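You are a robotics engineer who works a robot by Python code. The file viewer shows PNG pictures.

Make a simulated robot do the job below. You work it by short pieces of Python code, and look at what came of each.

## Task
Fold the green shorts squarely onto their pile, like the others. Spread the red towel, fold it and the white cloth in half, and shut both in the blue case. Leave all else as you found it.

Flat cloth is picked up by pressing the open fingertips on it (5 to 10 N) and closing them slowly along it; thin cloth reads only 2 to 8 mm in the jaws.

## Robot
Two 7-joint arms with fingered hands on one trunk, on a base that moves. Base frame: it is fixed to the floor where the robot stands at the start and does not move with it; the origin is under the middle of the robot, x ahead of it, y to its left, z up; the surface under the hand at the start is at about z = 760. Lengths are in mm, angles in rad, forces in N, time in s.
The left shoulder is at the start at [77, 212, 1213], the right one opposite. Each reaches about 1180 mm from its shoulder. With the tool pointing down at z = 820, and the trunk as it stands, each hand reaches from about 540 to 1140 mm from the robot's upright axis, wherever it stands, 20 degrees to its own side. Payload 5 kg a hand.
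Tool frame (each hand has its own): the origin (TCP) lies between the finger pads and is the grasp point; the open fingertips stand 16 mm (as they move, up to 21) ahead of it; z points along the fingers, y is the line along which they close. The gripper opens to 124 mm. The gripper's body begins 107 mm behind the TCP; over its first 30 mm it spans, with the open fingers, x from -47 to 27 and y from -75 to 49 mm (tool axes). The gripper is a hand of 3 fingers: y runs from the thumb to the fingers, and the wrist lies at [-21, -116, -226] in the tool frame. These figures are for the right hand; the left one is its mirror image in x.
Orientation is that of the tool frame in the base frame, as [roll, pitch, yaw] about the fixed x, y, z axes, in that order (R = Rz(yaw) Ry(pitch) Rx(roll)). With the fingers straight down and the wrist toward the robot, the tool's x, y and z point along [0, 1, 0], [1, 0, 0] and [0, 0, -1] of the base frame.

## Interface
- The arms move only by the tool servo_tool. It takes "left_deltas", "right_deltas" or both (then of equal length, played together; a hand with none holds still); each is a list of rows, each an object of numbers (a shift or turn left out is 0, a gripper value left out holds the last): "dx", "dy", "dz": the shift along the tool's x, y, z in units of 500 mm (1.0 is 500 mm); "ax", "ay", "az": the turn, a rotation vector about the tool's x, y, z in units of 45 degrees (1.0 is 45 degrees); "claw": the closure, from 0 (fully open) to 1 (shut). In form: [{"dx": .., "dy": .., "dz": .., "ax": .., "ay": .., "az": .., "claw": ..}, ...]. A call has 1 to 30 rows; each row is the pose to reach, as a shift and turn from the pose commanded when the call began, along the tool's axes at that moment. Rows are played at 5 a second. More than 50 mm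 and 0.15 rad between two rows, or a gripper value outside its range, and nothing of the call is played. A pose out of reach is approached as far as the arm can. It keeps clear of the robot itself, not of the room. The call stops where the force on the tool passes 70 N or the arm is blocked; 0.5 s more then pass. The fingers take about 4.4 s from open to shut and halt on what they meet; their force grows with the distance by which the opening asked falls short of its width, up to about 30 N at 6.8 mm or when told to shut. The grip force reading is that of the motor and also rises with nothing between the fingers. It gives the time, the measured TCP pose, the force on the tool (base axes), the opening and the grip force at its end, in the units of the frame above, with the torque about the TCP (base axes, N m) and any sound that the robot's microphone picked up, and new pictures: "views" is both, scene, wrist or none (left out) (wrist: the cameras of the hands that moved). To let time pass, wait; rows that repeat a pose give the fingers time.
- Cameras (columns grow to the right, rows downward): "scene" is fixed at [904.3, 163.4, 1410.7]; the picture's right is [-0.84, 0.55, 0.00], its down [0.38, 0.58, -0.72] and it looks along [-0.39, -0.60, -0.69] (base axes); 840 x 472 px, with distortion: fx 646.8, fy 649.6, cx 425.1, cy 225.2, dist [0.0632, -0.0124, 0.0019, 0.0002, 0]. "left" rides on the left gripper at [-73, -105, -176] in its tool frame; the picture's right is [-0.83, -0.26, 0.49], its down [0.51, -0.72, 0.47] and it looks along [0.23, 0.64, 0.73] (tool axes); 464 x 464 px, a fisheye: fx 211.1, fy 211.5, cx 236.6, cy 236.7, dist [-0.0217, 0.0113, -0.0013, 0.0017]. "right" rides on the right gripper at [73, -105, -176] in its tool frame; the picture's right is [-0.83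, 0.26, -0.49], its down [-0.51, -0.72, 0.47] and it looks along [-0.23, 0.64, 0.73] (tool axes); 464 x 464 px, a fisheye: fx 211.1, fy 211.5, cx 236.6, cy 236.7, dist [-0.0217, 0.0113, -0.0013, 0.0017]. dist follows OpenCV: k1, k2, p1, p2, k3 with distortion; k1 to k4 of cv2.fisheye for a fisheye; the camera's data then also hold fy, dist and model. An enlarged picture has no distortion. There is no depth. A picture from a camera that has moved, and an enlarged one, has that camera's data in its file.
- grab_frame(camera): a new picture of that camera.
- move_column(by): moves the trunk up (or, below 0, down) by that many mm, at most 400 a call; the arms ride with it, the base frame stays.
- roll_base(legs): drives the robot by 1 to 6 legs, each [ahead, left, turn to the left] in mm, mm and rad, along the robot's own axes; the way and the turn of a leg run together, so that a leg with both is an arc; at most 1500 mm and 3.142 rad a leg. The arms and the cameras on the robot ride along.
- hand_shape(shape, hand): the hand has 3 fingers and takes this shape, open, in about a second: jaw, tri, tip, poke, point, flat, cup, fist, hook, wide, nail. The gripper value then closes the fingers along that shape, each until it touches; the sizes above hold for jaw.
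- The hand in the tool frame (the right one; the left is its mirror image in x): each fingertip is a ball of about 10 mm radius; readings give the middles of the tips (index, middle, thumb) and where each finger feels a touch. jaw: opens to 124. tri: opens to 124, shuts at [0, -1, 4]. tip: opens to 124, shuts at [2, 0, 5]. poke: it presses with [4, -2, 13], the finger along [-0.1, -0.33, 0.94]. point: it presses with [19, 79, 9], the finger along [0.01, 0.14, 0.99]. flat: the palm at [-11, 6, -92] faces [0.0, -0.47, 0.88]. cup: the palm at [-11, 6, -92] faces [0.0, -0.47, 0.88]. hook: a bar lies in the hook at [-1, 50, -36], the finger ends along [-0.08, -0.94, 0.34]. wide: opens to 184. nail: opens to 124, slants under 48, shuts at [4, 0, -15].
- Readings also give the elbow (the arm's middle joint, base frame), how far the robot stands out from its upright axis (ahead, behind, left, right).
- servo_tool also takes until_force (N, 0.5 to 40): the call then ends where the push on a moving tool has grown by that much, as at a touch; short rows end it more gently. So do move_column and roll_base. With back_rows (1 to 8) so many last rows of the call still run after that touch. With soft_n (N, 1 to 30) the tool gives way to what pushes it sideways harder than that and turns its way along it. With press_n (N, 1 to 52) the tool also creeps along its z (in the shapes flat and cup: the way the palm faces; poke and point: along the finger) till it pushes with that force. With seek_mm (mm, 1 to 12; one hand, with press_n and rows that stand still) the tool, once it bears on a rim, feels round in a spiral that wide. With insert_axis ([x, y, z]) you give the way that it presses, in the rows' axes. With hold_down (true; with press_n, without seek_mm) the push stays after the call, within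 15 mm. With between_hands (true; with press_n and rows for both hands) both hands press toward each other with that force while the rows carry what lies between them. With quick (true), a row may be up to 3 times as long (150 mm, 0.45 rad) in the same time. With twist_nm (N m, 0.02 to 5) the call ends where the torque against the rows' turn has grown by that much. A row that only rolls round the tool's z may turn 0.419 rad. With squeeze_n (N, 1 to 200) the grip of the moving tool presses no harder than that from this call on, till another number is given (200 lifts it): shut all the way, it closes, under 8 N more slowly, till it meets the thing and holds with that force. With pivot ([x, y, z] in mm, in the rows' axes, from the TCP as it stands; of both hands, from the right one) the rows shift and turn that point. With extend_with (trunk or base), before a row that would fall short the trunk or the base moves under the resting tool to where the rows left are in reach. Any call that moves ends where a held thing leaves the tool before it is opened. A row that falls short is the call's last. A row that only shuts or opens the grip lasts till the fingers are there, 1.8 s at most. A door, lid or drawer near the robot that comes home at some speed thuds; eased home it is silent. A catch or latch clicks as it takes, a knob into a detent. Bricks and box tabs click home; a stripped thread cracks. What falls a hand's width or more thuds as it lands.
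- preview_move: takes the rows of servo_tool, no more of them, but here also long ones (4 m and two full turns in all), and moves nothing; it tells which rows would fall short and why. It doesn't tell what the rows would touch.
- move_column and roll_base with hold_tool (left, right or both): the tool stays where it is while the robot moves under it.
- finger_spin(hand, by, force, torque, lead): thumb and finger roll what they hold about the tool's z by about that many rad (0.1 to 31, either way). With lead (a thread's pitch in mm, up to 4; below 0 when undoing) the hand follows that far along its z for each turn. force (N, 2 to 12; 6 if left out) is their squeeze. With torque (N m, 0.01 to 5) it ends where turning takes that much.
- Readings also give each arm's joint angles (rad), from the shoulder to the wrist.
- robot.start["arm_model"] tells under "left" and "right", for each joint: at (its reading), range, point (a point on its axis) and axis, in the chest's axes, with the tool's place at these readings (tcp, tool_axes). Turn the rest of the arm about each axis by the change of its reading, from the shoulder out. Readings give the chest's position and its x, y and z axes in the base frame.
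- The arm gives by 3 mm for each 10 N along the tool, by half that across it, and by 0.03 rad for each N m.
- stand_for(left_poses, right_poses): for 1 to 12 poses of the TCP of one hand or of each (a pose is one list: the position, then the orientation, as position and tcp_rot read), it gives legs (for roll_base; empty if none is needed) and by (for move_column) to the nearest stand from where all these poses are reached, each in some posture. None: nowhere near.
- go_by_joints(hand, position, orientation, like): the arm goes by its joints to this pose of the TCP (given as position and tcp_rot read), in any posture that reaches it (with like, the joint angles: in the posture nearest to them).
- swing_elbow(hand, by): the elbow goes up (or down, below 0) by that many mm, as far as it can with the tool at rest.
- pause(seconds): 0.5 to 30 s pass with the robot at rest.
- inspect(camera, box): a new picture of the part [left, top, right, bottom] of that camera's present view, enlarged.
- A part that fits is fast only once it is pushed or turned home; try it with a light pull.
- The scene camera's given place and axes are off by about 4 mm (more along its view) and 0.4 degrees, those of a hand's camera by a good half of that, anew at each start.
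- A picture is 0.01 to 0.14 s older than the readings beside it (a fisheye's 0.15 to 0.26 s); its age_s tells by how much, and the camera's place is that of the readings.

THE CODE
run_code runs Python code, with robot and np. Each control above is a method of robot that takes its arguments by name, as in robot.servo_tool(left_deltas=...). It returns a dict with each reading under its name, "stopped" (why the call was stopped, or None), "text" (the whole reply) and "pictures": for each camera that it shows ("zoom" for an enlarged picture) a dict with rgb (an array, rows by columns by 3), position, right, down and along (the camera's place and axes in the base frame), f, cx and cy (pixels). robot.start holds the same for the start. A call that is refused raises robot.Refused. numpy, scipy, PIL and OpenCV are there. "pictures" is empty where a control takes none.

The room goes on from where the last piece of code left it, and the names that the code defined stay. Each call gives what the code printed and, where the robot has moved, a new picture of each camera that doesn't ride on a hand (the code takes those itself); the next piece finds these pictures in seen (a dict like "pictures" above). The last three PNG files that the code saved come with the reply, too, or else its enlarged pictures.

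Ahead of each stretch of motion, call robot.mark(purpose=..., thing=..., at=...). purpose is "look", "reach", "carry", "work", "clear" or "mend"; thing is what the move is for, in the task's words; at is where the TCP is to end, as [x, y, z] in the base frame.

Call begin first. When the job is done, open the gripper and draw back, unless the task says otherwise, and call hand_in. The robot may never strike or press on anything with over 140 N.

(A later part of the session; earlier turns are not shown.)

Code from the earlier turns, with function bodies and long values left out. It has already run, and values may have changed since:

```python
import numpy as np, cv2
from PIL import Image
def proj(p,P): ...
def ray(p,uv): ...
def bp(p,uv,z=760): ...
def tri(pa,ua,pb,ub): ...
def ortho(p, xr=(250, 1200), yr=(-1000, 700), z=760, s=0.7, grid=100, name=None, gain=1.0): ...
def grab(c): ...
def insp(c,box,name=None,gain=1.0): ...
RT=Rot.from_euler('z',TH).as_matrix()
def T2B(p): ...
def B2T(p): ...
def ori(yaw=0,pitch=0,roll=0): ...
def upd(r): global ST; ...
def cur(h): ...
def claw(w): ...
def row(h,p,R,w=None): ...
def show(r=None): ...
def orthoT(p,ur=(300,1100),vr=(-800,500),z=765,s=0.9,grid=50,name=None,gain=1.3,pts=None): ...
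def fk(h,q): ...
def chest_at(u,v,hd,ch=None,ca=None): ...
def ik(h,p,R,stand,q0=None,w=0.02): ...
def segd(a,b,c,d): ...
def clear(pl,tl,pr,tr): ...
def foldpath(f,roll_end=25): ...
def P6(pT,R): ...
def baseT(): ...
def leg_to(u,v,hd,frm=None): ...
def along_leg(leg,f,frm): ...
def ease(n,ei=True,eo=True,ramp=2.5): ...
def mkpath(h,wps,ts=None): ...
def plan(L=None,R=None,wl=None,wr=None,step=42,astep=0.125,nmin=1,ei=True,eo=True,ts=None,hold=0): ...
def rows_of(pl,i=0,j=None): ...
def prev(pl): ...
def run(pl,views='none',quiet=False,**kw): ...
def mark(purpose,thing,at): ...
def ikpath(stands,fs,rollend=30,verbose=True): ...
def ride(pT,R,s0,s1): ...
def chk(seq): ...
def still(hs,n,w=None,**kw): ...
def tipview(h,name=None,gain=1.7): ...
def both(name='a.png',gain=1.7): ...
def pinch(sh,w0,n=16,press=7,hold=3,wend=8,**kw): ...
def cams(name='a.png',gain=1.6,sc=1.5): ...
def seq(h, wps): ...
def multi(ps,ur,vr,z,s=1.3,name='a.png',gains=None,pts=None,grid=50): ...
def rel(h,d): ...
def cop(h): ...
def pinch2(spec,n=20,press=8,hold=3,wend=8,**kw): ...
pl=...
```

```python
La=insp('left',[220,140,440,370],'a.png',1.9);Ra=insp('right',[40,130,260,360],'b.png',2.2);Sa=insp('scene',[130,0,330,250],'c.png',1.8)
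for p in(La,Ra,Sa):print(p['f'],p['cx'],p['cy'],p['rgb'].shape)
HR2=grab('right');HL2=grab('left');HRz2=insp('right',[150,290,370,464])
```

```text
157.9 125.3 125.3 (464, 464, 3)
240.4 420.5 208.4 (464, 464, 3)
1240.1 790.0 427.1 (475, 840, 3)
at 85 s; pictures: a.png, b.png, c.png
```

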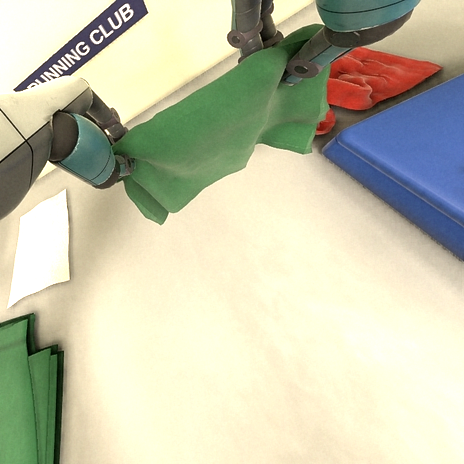

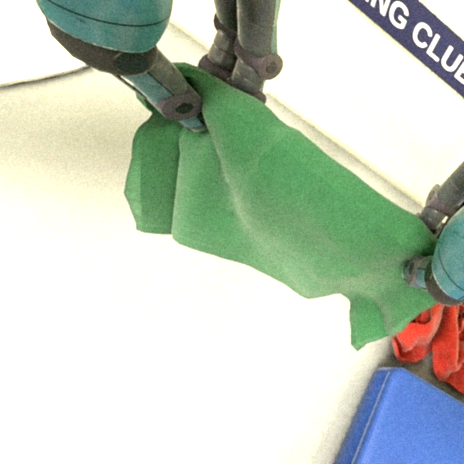

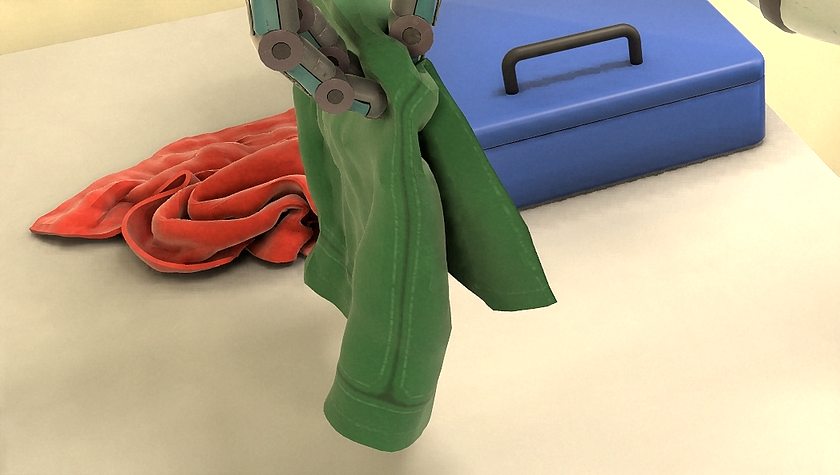

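```python
def triT(*a):
    p,e=tri(*a);return B2T(p),e
def onplane(p,uv,axis,val):
    d=ray(p,uv)@RT;o=np.asarray(p['position'])@RT;t=(val-o[axis])/d[:,axis];return np.round(o+t[:,None]*d,1)
print('low inner',triT(La,(162,224),Ra,(137,231)),triT(Sa,(556,302),Ra,(137,231)),triT(Sa,(556,302),La,(162,224)))
print('top inner',triT(La,(170,213),Ra,(174,238)))
print('outer',triT(La,(309,153),Ra,(357,349)))
print('wave',triT(La,(245,168),Ra,(308,297)),triT(La,(258,144),Ra,(345,294)))
for v in(-345,-360,-375):print('waist',onplane(Sa,[(395,452),(408,408),(412,100)],1,v).tolist())
print('waist far corner',onplane(Sa,[(305,283)],1,-520),onplane(Sa,[(305,283)],1,-540))
```

```text
low inner (array([ 729.8, -359.2,  933.4]), 2.7) (array([ 731.7, -355.6,  925.6]), 4.6) (array([ 732.9, -356.7,  924.9]), 1.7)
top inner (array([ 744. , -374.2,  909.2]), 1.6)
outer (array([ 743.6, -617.1,  903.1]), 0.4)
wave (array([ 761.7, -528.9,  910.6]), 2.1) (array([ 780.4, -563.1,  936.4]), 1.9)
waist [[854.2, -345.0, 855.5], [839.1, -345.0, 887.2], [794.1, -345.0, 1087.2]]
waist [[853.6, -360.0, 841.8], [838.1, -360.0, 874.3], [792.0, -360.0, 1079.2]]
waist [[852.9, -375.0, 828.1], [837.1, -375.0, 861.5], [789.9, -375.0, 1071.3]]
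waist far corner [[ 871.  -520.   876.1]] [[ 870.8 -540.   862.5]]
at 85 s; pictures: none, as the robot has not moved
```

```python
lg=leg_to(-190,296,0);print(lg)
r=upd(robot.roll_base(legs=[lg]));show(r)
a,b=cams()
PL=insp('left',[100,250,400,464]);PR=insp('right',[80,250,380,464])
multi([a,b],(330,800),(-20,450),788,s=1.6,name='b.png',gains=[1.8,2.0])
```

```text
[-175.31207309201105, 725.8288830331342, -0.010446401379631431]
left T [ 618.9  337.7 1071.8] z [-0.  0. -1.] y [ 1.   -0.02 -0.  ] F [-0.3, -2.5, -1.5] w 7.3 g 29.5 q [ 1.79  0.48 -1.    1.75  0.8  -1.7   0.95] el [ 306.1  707.3 1107. ]
right T [ 618.8  134.3 1074.7] z [-0.01  0.   -1.  ] y [ 0.99  0.12 -0.01] F [0.3, 2.7, -1.2] w 7.6 g 30.0 q [-0.44  2.42  0.91  1.8   1.42 -0.86  1.03] el [ 205.6 -206.  1415.2]
t 92.1 base T [-194.4  295.2] 0.3 chest [-134.7  298.3 1222.6]
at 93 s; pictures: scene, a.png, b.png
```

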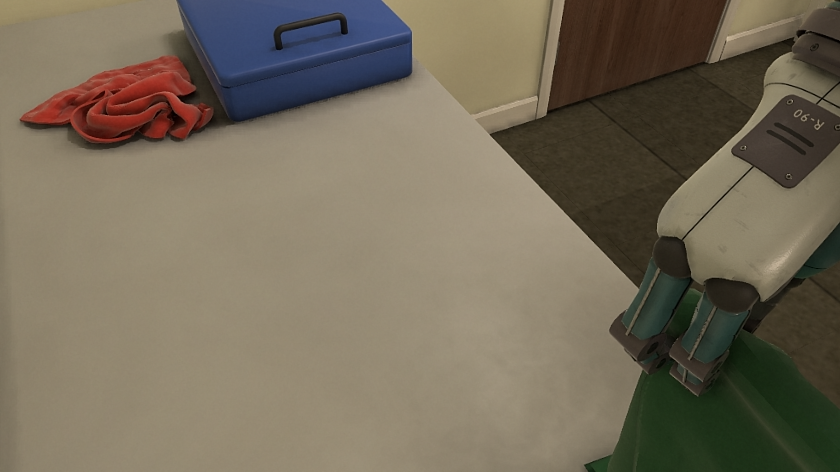

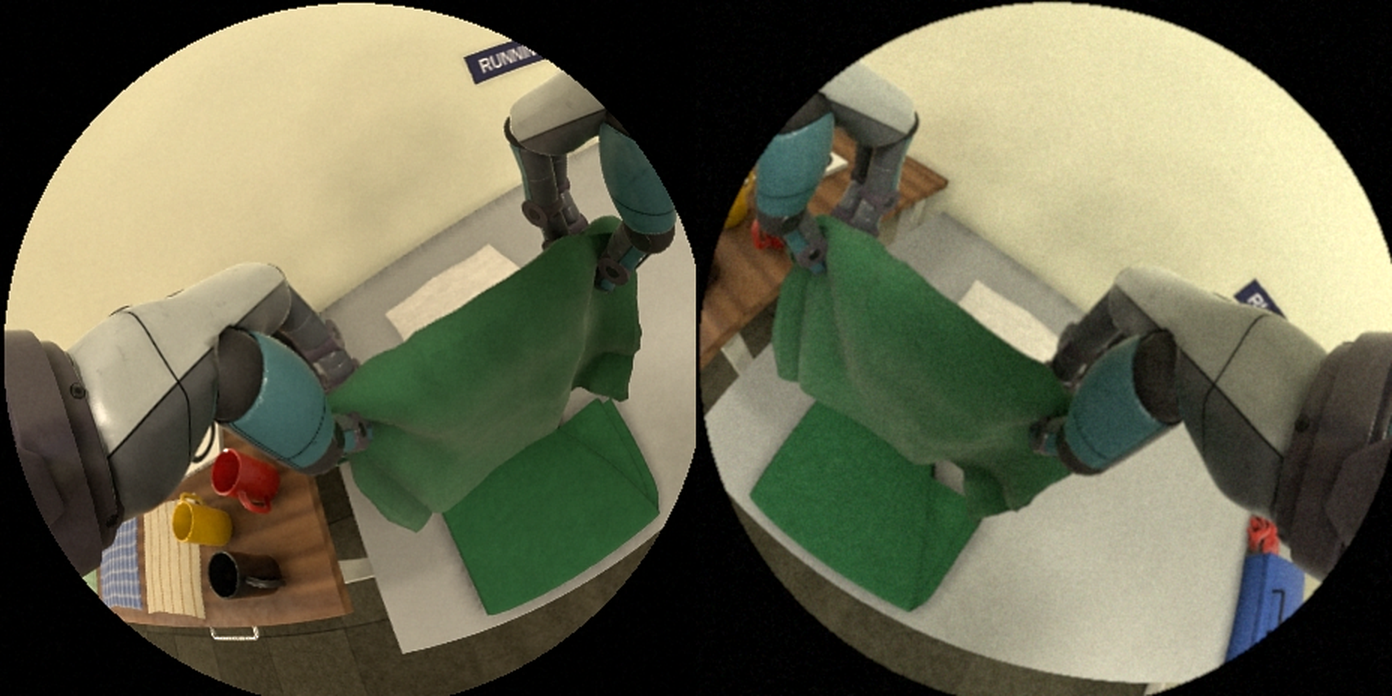

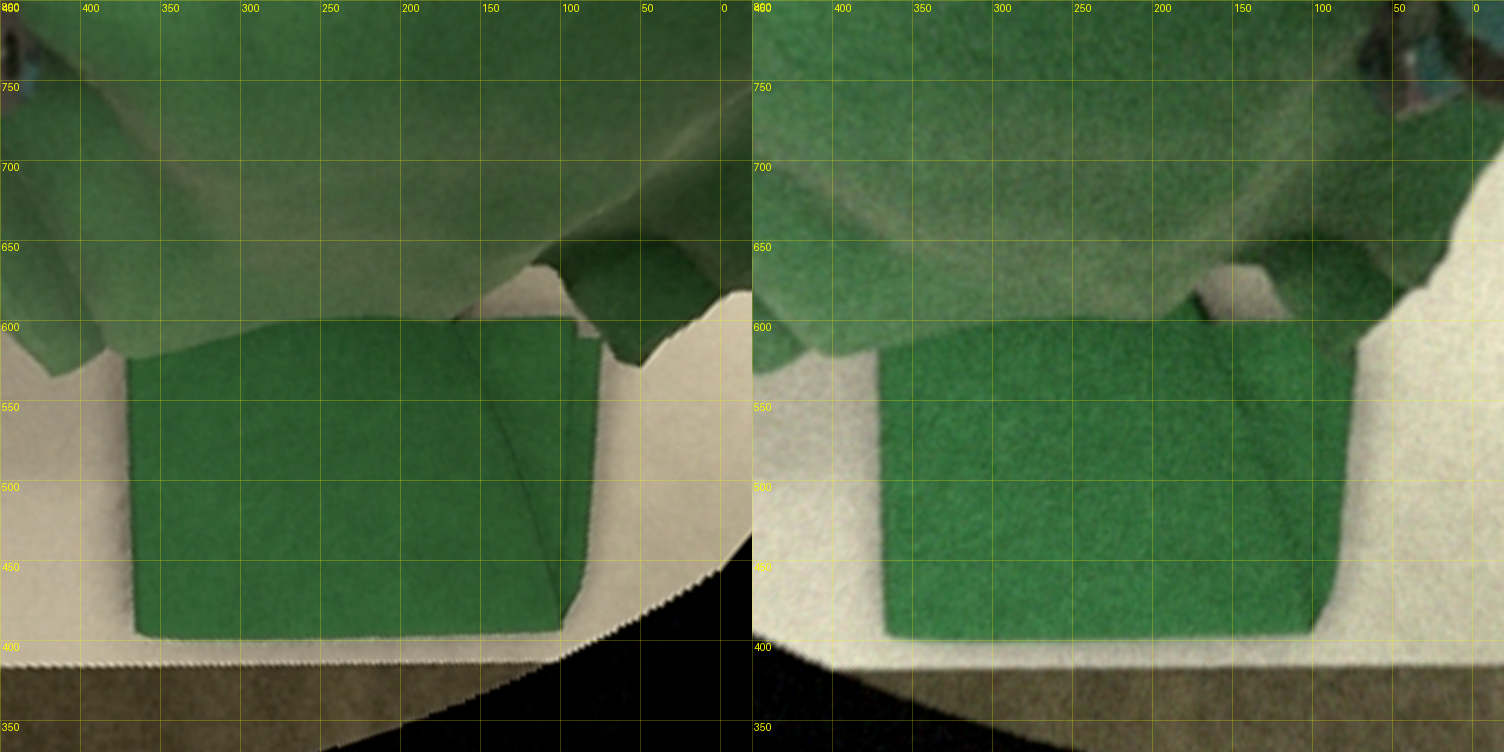

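```python
pl=plan(L=[([612,331,1035],ori(-1,48))],R=[([613,128,1037],ori(6,48))],step=30,astep=.12)
prev(pl)
r=run(pl)
a,b=cams()
La=insp('left',[220,140,464,420],'b.png',1.7);Ra=insp('right',[0,130,260,420],'c.png',2.0)
```

```text
10 rows; every row is in reach
left fingertips at the last pose, as now bent (base frame): [[655.0, 248.0, 1041.0], [657.0, 274.0, 1041.0], [641.0, 259.0, 1027.0]]
right fingertips at the last pose, as now bent (base frame): [[634.0, 67.0, 1044.0], [635.0, 42.0, 1044.0], [617.0, 58.0, 1028.0]]
left T [ 611.2  329.5 1035.2] z [ 0.74 -0.01 -0.67] y [ 0.67 -0.01  0.74] F [-0.4, -2.5, -1.2] w 6.9 g 29.5 q [ 1.52  0.64 -1.19  2.1  -0.22 -1.34  1.31] el [ 231.7  767.2 1011. ]
right T [ 612.7  127.2 1037.5] z [ 0.74  0.08 -0.67] y [0.67 0.07 0.74] F [-0.5, 3.2, -2.9] w 6.1 g 29.9 q [-0.81  2.19  1.    2.15 -0.19 -1.07  1.96] el [ 182.3 -285.1 1270.2]
t 95.9 base T [-194.3  295.1] 0.2 chest [-135.   297.5 1222.6]
  > left joints allow a turn about the tool's z of: [1.745, -1.745]
  > right joints allow a turn about the tool's z of: [1.571, -5.585]
at 96 s; pictures: scene, a.png, b.png, c.png
```

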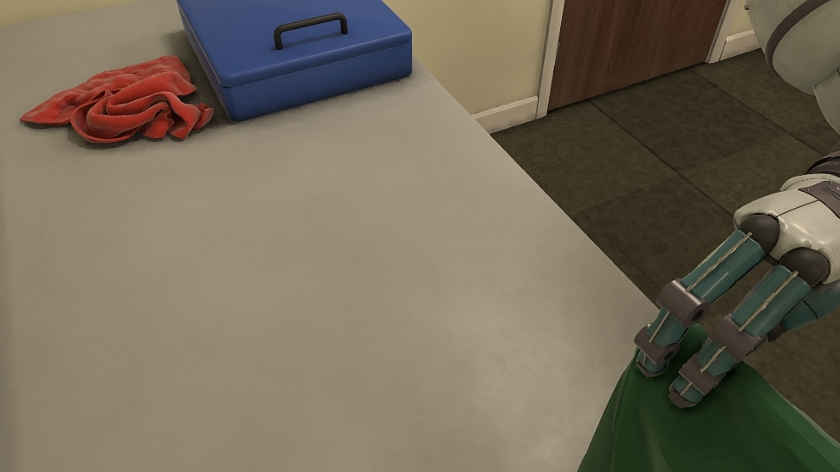

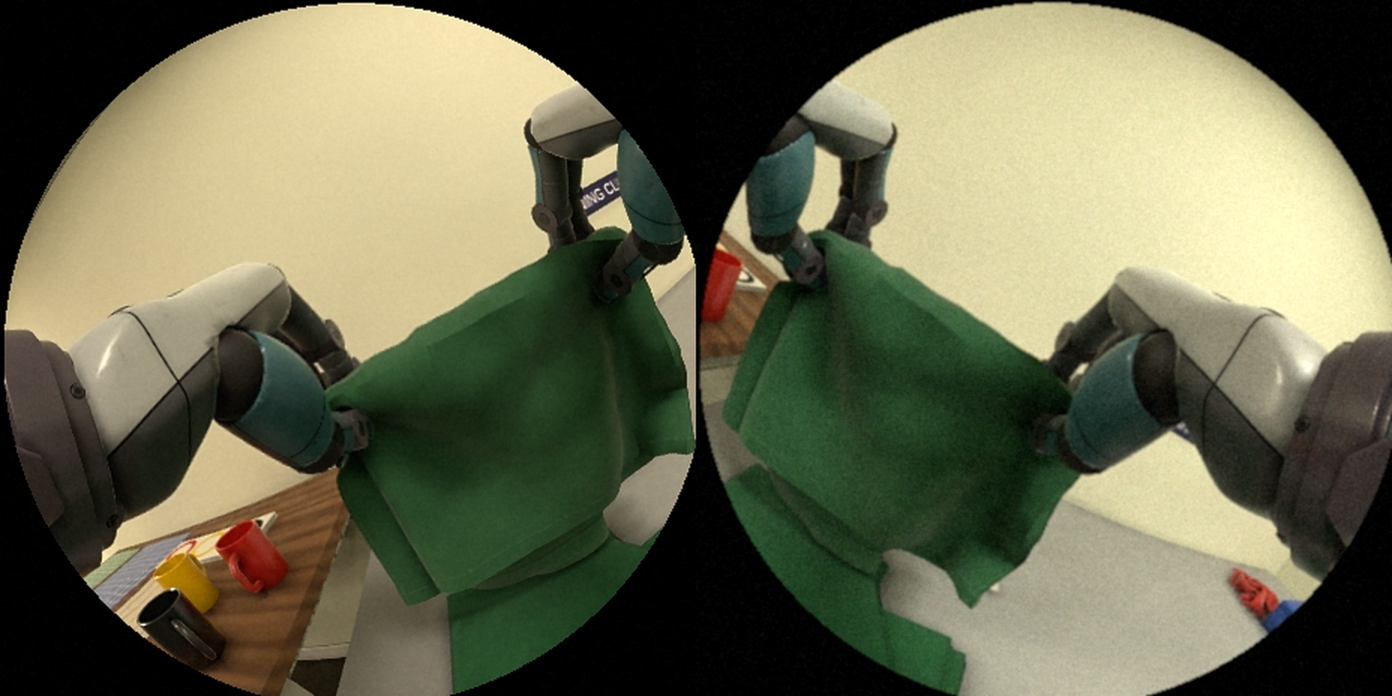

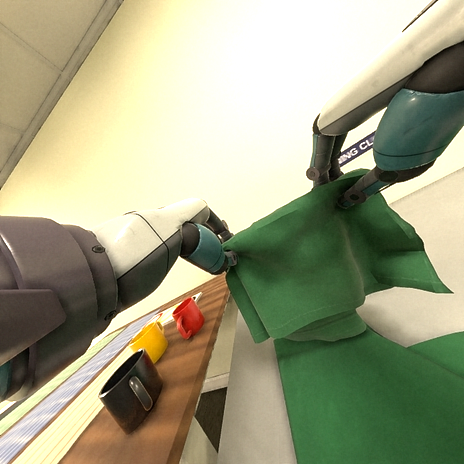

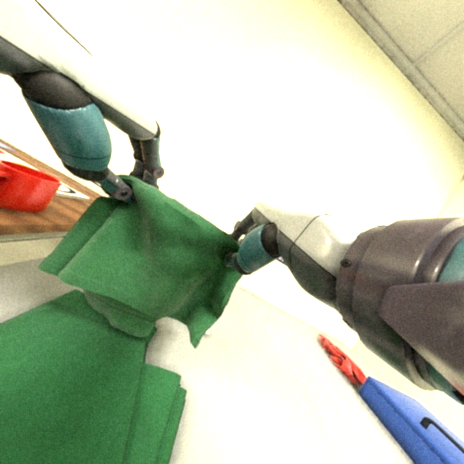

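```python
print('low inner',triT(La,(254,342),Ra,(39,266)))
print('top inner',triT(La,(270,337),Ra,(57,276)))
print('outer',triT(La,(452,292),Ra,(196,347)))
print('wave',triT(La,(363,303),Ra,(153,319)),triT(La,(392,287),Ra,(180,322)))
print('waist',triT(La,(366,328),Ra,(156,328)),triT(La,(330,343),Ra,(125,333)))
La2=insp('left',[300,320,420,440],'a.png',2.0);Ra2=insp('right',[30,290,150,410],'b.png',2.2)
```

```text
low inner (array([583.3, 369.9, 884.2]), 4.8)
top inner (array([574.7, 335. , 892. ]), 3.1)
outer (array([572.7, 107. , 878. ]), 5.5)
wave (array([576.7, 190.6, 891.6]), 0.2) (array([579.4, 150.9, 899.8]), 3.8)
waist (array([634.4, 183.6, 796.6]), 23.3) (array([741.1, 254.4, 630.1]), 8.9)
at 96 s; pictures: a.png, b.png
```

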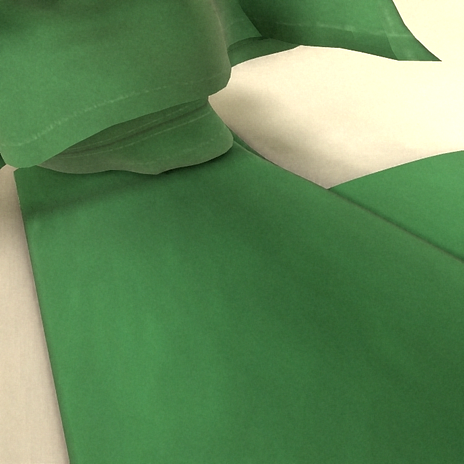

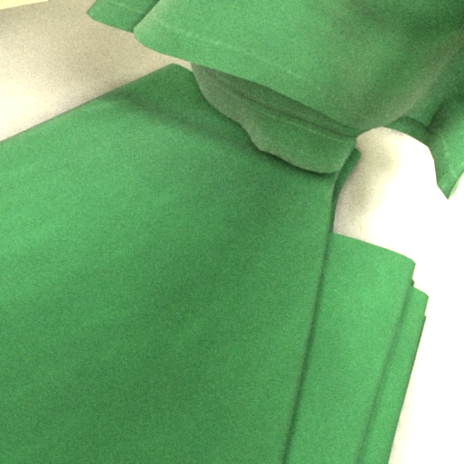

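```python
W=[(655,1030,52),(668,1003,54),(640,950,55),(600,932,55),(565,915,55)]
pl=plan(L=[([u,331,z],ori(-1,p)) for u,z,p in W],R=[([u+1,129,z+2],ori(6,p)) for u,z,p in W],step=15)
prev(pl)
r=run(pl)
a,b=cams()
La=insp('left',[230,200,464,440],'b.png',1.9);Ra=insp('right',[0,200,240,440],'c.png',2.2)
```

```text
19 rows; every row is in reach
left fingertips at the last pose, as now bent (base frame): [[610.0, 254.0, 923.0], [611.0, 280.0, 922.0], [596.0, 265.0, 908.0]]
right fingertips at the last pose, as now bent (base frame): [[589.0, 76.0, 924.0], [589.0, 49.0, 925.0], [573.0, 65.0, 907.0]]
left T [565.8 330.7 914.9] z [ 0.82 -0.02 -0.57] y [ 0.57 -0.01  0.82] F [-0.4, -4.0, -1.1] w 5.2 g 30.0 q [ 1.3   0.66 -1.31  2.08 -0.66 -1.28  1.51] el [171.2 776.5 940.1]
right T [565.8 129.4 916.1] z [ 0.82  0.08 -0.57] y [0.57 0.06 0.82] F [-0.4, 4.3, -2.4] w 5.5 g 29.8 q [-0.94  2.31  0.76  2.13 -0.57 -1.38  2.24] el [ 225.9 -250.  1226.1]
t 100.5 base T [-194.2  295. ] 0.2 chest [-135.2  297.3 1222.4]
  > left joints allow a turn about the tool's z of: [2.269, -2.793]
  > right joints allow a turn about the tool's z of: [1.222, -2.094]
at 101 s; pictures: scene, a.png, b.png, c.png
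```

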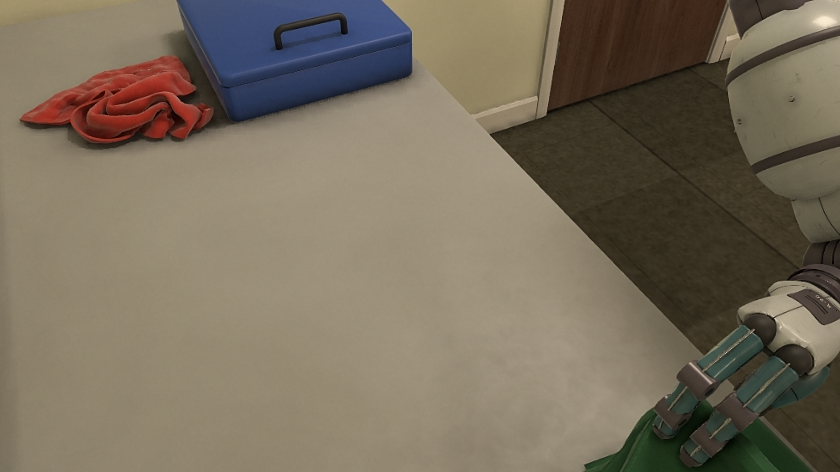

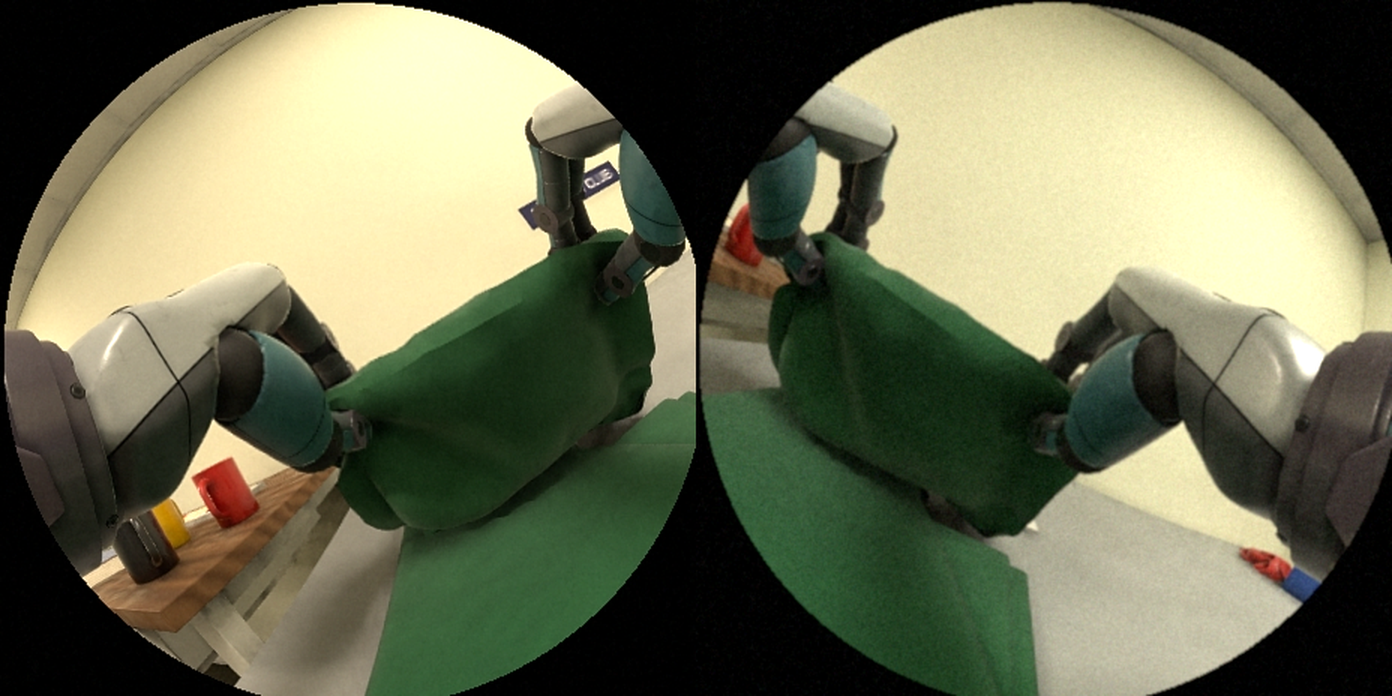

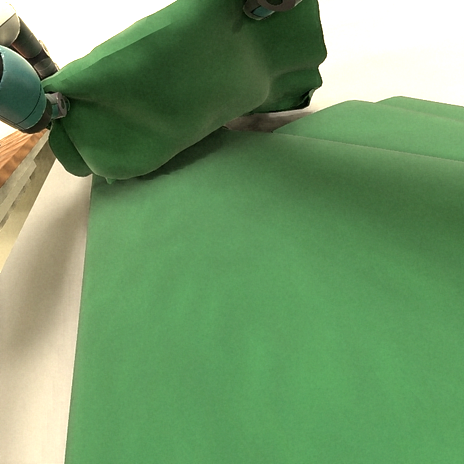

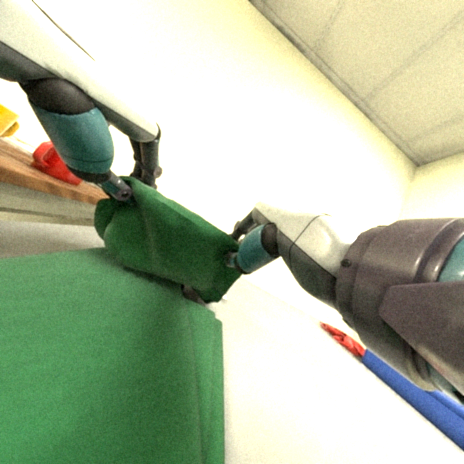

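```python
W=[(500,874,55),(455,842,55),(433,821,55)]
pl=plan(L=[([u,330,z-2],ori(-1,p)) for u,z,p in W],R=[([u+2,131,z+1],ori(4,p)) for u,z,p in W],step=17)
prev(pl)
r=run(pl)
a,b=cams()
La=insp('left',[230,140,464,380],'b.png',1.7);Ra=insp('right',[20,120,260,380],'c.png',2.0)
```

```text
12 rows; every row is in reach
left fingertips at the last pose, as now bent (base frame): [[478.0, 272.0, 827.0], [478.0, 295.0, 826.0], [465.0, 280.0, 811.0]]
right fingertips at the last pose, as now bent (base frame): [[459.0, 92.0, 830.0], [459.0, 65.0, 831.0], [443.0, 82.0, 813.0]]
left T [432.6 330.5 819.6] z [ 0.82 -0.01 -0.57] y [ 0.57 -0.01  0.82] F [0.2, -1.5, -0.1] w 5.2 g 30.1 q [ 1.09  0.7  -1.44  2.18 -0.95 -1.41  1.59] el [ 98.2 790.3 890.1]
right T [435.7 131.  823.3] z [ 0.82  0.06 -0.57] y [0.57 0.04 0.82] F [-0.2, 2.2, -2.4] w 5.0 g 30.3 q [-1.16  2.35  0.65  2.24 -0.76 -1.71  2.23] el [ 231.6 -238.4 1149.1]
t 103.6 base T [-194.3  295.1] 0.2 chest [-134.8  297.3 1222. ]
  > left joints allow a turn about the tool's z of: [5.236, -2.967]
  > right joints allow a turn about the tool's z of: [0.524, -2.094]
at 104 s; pictures: scene, a.png, b.png, c.png
```

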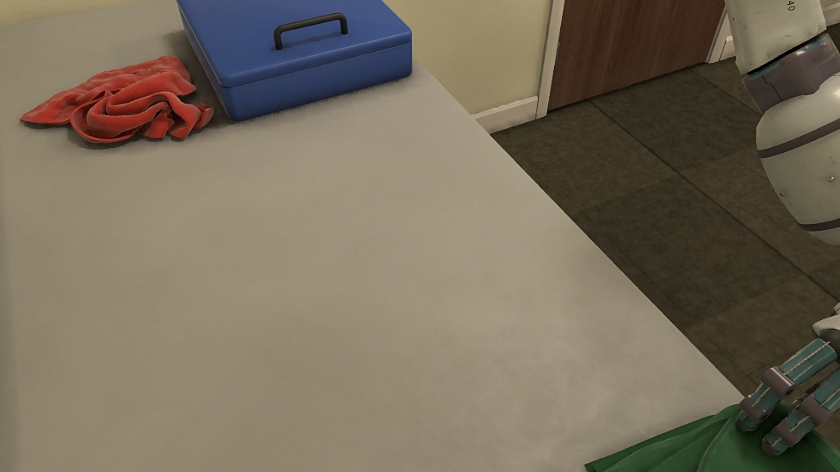

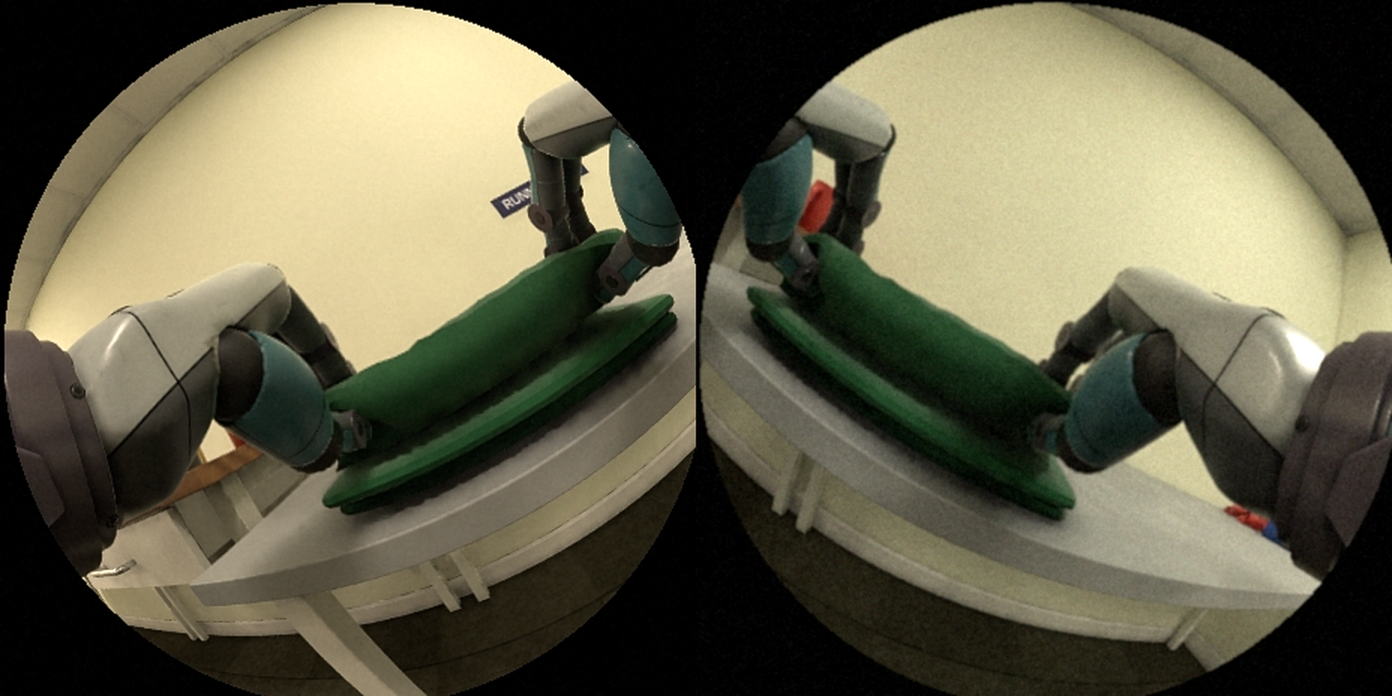

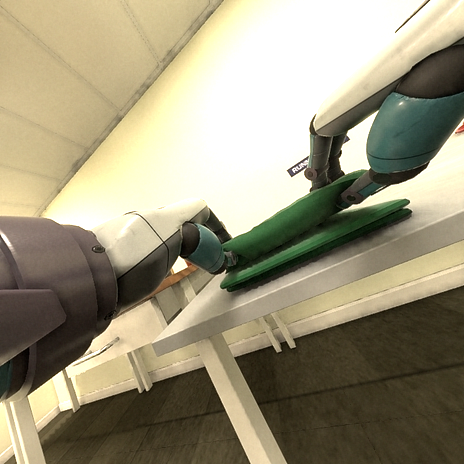

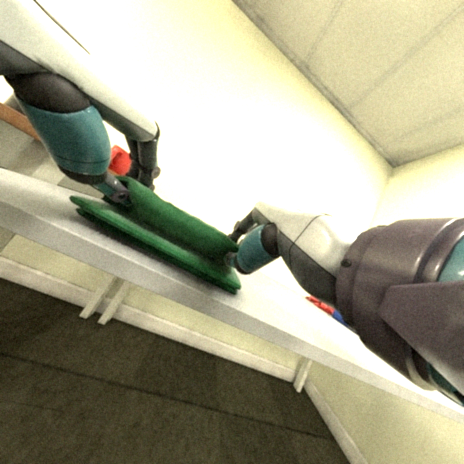

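```python
Sz=insp('scene',[570,340,840,472],'a.png',2.0)
multi([Sz],(330,650),(0,250),800,s=2.5,name='b.png',gains=[2.0])
A1=insp('left',[370,130,460,220]);A2=insp('right',[40,130,130,220])
Image.fromarray(np.clip(np.hstack([A1['rgb'],A2['rgb']])*2.2,0,255).astype(np.uint8)).resize((1392,696)).save('c.png')
```

```text
at 104 s; pictures: a.png, b.png, c.png
```

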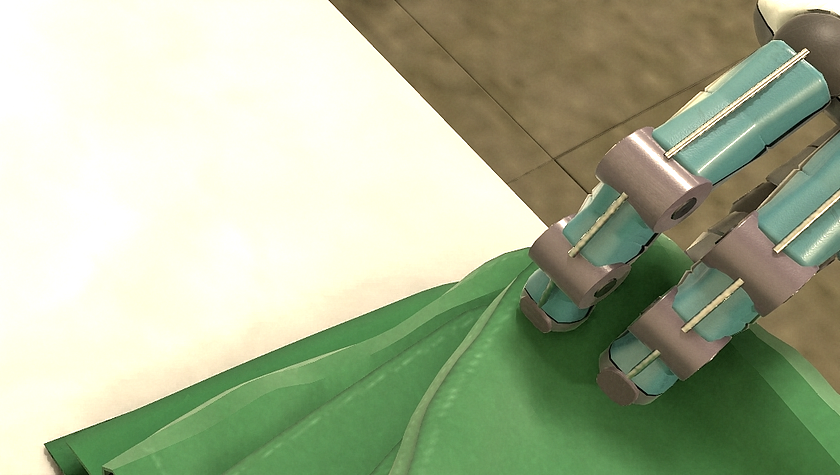

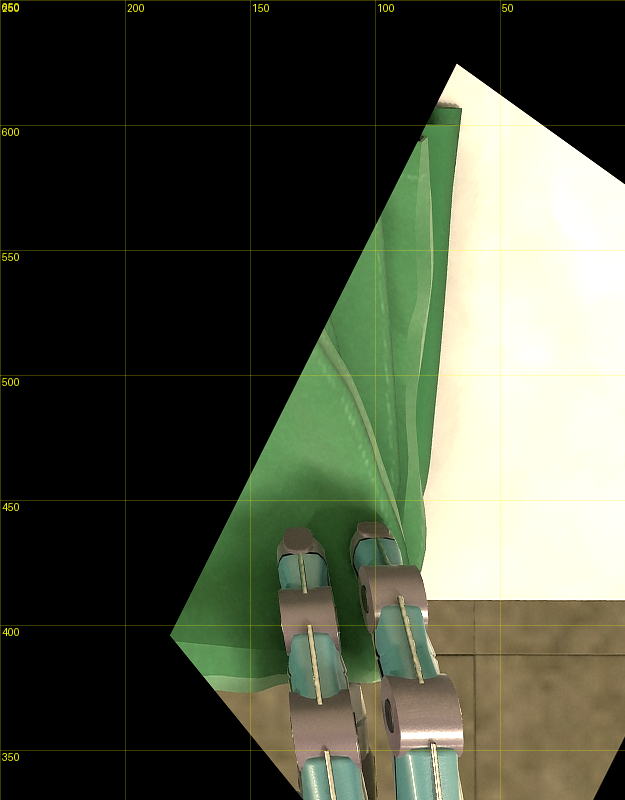

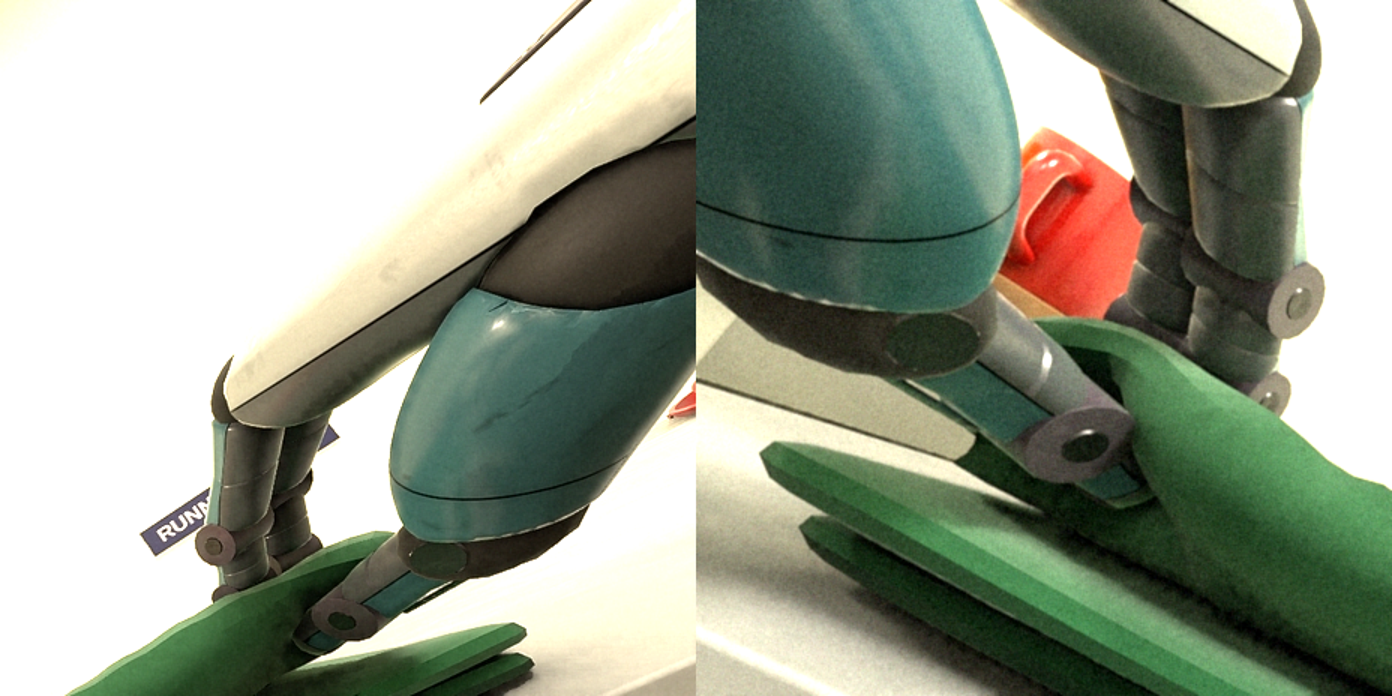

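```python
mark('clear','green shorts',[450,131,950])
def W2(W,w):
    return {'left':[(T2B([u,330,z-3]),ori(-1,p),ww) for (u,z,p),ww in zip(W,w)],'right':[(T2B([u+2,131,z+1]),ori(4,p),ww) for (u,z,p),ww in zip(W,w)]}
W=[(434,823,55),(435,825,55),(435,827,55),(433,829,55),(425,830,55),(412,830,55),(397,830,54),(383,832,52),(372,840,48),(368,856,43),(371,878,37),(382,901,31),(397,921,25),(414,937,19),(430,947,14),(441,952,11)]
pl=W2(W,[24]*9+[70]*7)
prev(pl)
r=run(pl)
a,b=cams()
PL=insp('left',[200,130,464,400]);PR=insp('right',[0,130,264,400])
multi([PL,PR],(330,800),(-20,450),800,s=1.6,name='b.png',gains=[1.8,2.0])
```

```text
16 rows; right hand would fall short: row 11, 12, 13, 14, 15, 16 (row 11: joint 4 at its end (1 is at the shoulder); short by 10.0 mm and 0.052 rad; another posture of the arm reaches the last pose; with extend_with the robot looks for a place from which the rows are in reach)
left fingertips at the last pose, as now bent (base frame): [[489.0, 271.0, 946.0], [488.0, 293.0, 948.0], [469.0, 280.0, 945.0]]
right fingertips at the last pose, as now bent (base frame): [[469.0, 92.0, 950.0], [468.0, 64.0, 950.0], [445.0, 81.0, 949.0]]
left T [371.9 329.7 874.5] z [ 0.6  -0.01 -0.8 ] y [ 0.8  -0.01  0.6 ] F [-0.1, -0.2, -0.4] w 61.9 g 0.1 q [ 1.13  0.69 -1.33  2.45 -0.5  -1.62  1.32] el [114.4 788.  899.9]
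right T [372.5 130.3 867.4] z [ 0.64  0.05 -0.77] y [0.77 0.06 0.64] F [-0.6, 1.0, -1.7] w 60.1 g 0.0 q [-0.99  2.23  0.62  2.51 -0.48 -1.58  2.11] el [ 197.3 -276.2 1208.1]
t 106.3 base T [-194.3  295.1] 0.3 chest [-134.6  297.  1222.9]
  > right hand out of reach, approached as far as the arm can: row 11 (row 11: joint 4 at its end (1 is at the shoulder); short by 10.0 mm and 0.052 rad)
  > left joints allow a turn about the tool's z of: [5.76, -1.396]
  > right joints allow a turn about the tool's z of: [0.698, -2.094]
at 106 s; pictures: scene, a.png, b.png
```

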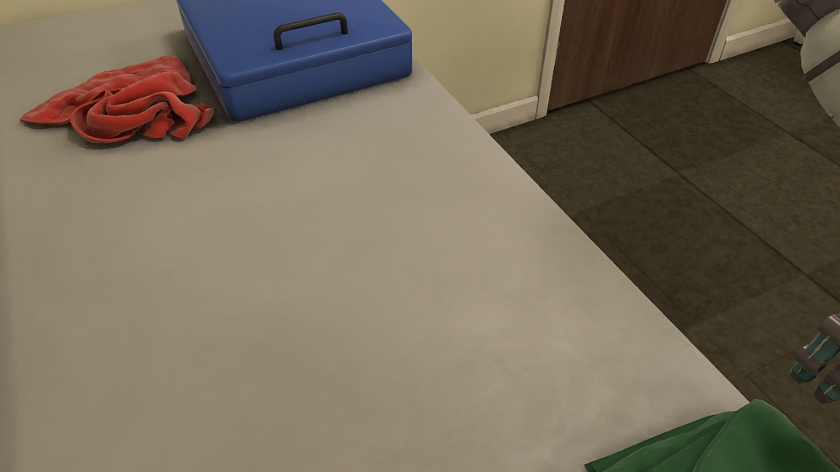

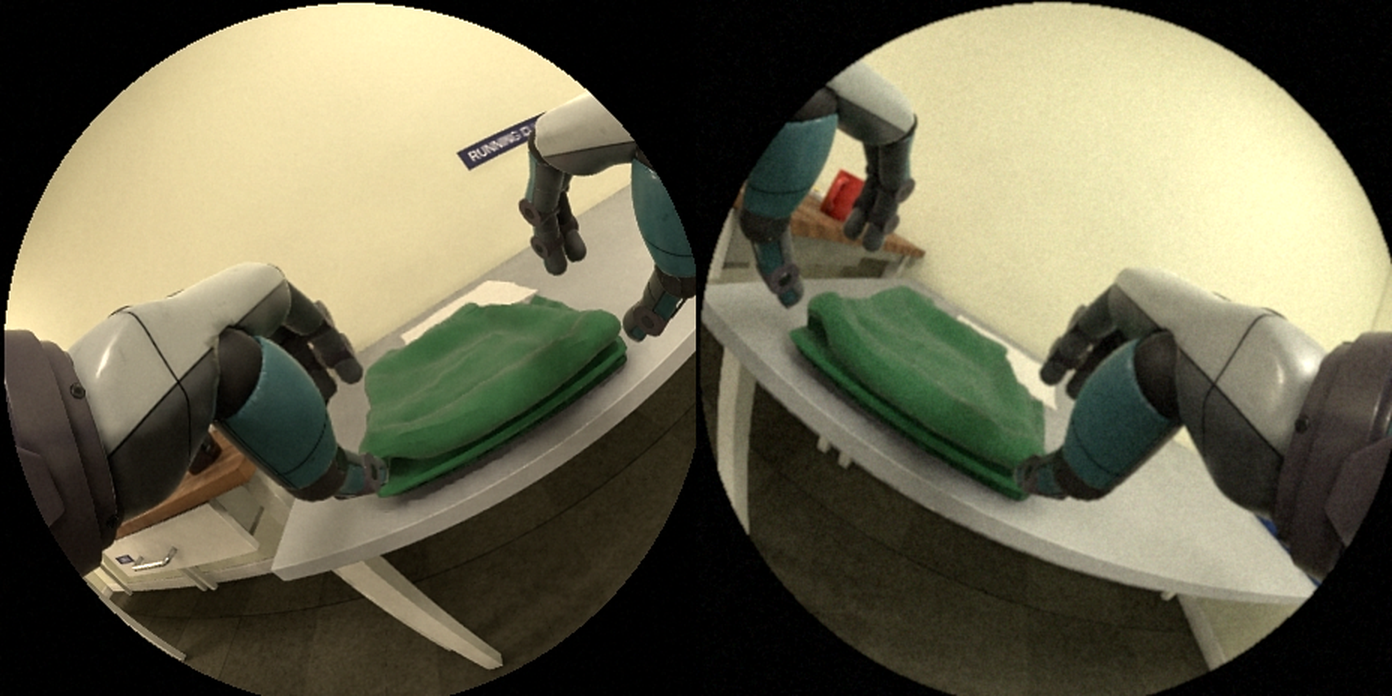

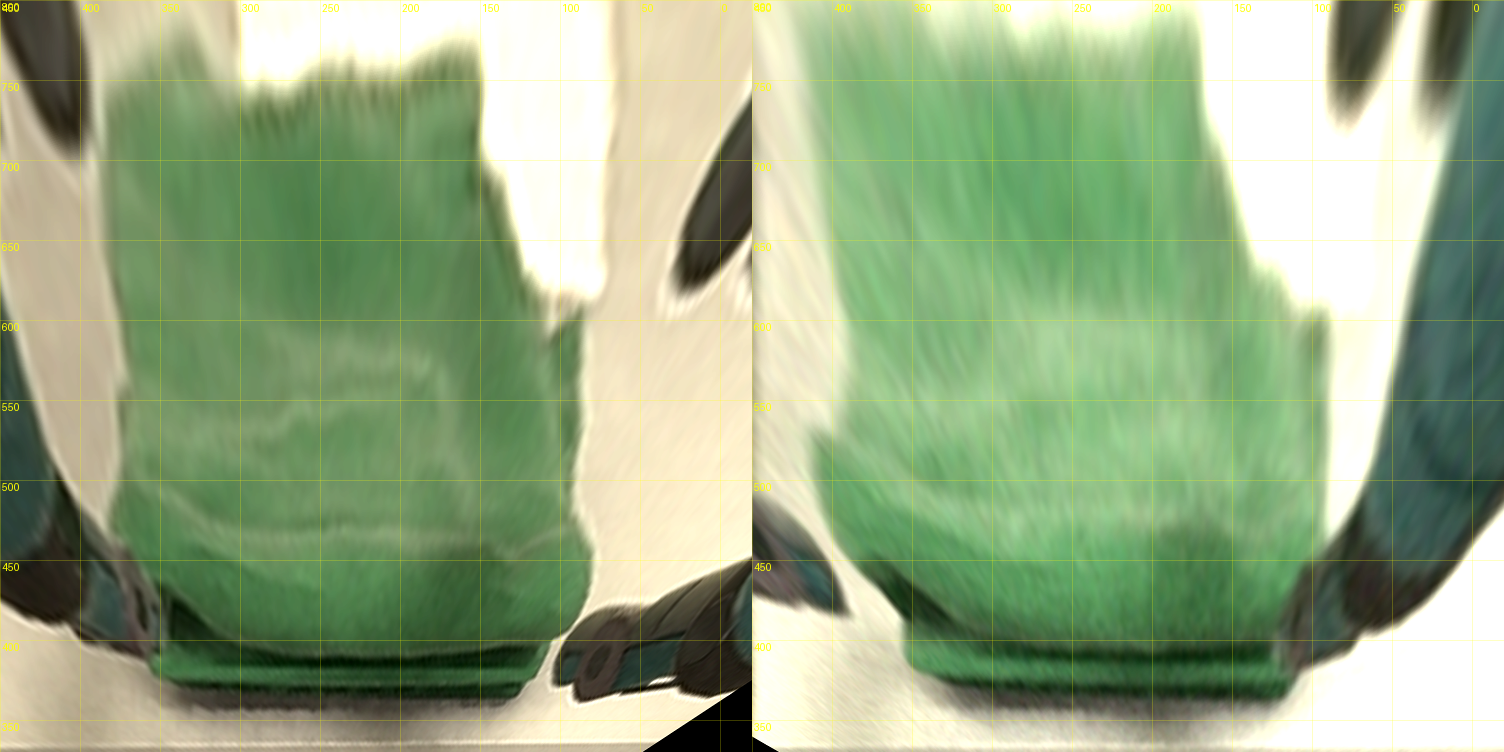

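```python
def runok(pl,**kw):
    n=len(next(iter(pl.values())));idx=np.unique(np.round(np.linspace(0,n-1,min(n,30))).astype(int))
    t=robot.preview_move(**{h+'_deltas':[row(h,*v[i]) for i in idx] for h,v in pl.items()})['text']
    if 'every row is in reach' not in t:
        print('NOT RUN',n,'rows:',t);return None
    return run(pl,**kw)
pl=plan(L=[([420,335,915],ori(0,28)),([540,345,975],ori(0,0))],R=[([425,110,910],ori(3,30)),([540,40,975],ori(0,0))],wl=70,wr=70,step=34)
r=runok(pl)
a,b=cams()
PL=insp('left',[200,180,420,440]);PR=insp('right',[20,180,240,440])
multi([a,b],(330,800),(-20,450),803,s=1.6,name='b.png',gains=[1.8,2.0])
```

```text
left T [539.5 345.5 976.3] z [ 0.   -0.01 -1.  ] y [ 1. -0.  0.] F [0.1, 0.0, -0.3] w 67.6 g 0.0 q [ 1.5   0.51 -0.88  2.    0.6  -1.77  0.99] el [252.9 721.3 994.9]
right T [540.   40.1 975.9] z [-0. -0. -1.] y [ 1. -0. -0.] F [0.1, -0.3, -0.2] w 68.5 g 0.0 q [-0.31  2.31  0.57  2.04  1.11 -0.74  1.38] el [ 151.8 -253.3 1419. ]
t 108.6 base T [-194.4  295.1] 0.3 chest [-135.1  297.3 1222.5]
  > left joints allow a turn about the tool's z of: [4.014, -2.094]
  > right joints allow a turn about the tool's z of: [2.094, -0.349]
at 109 s; pictures: scene, a.png, b.png
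```

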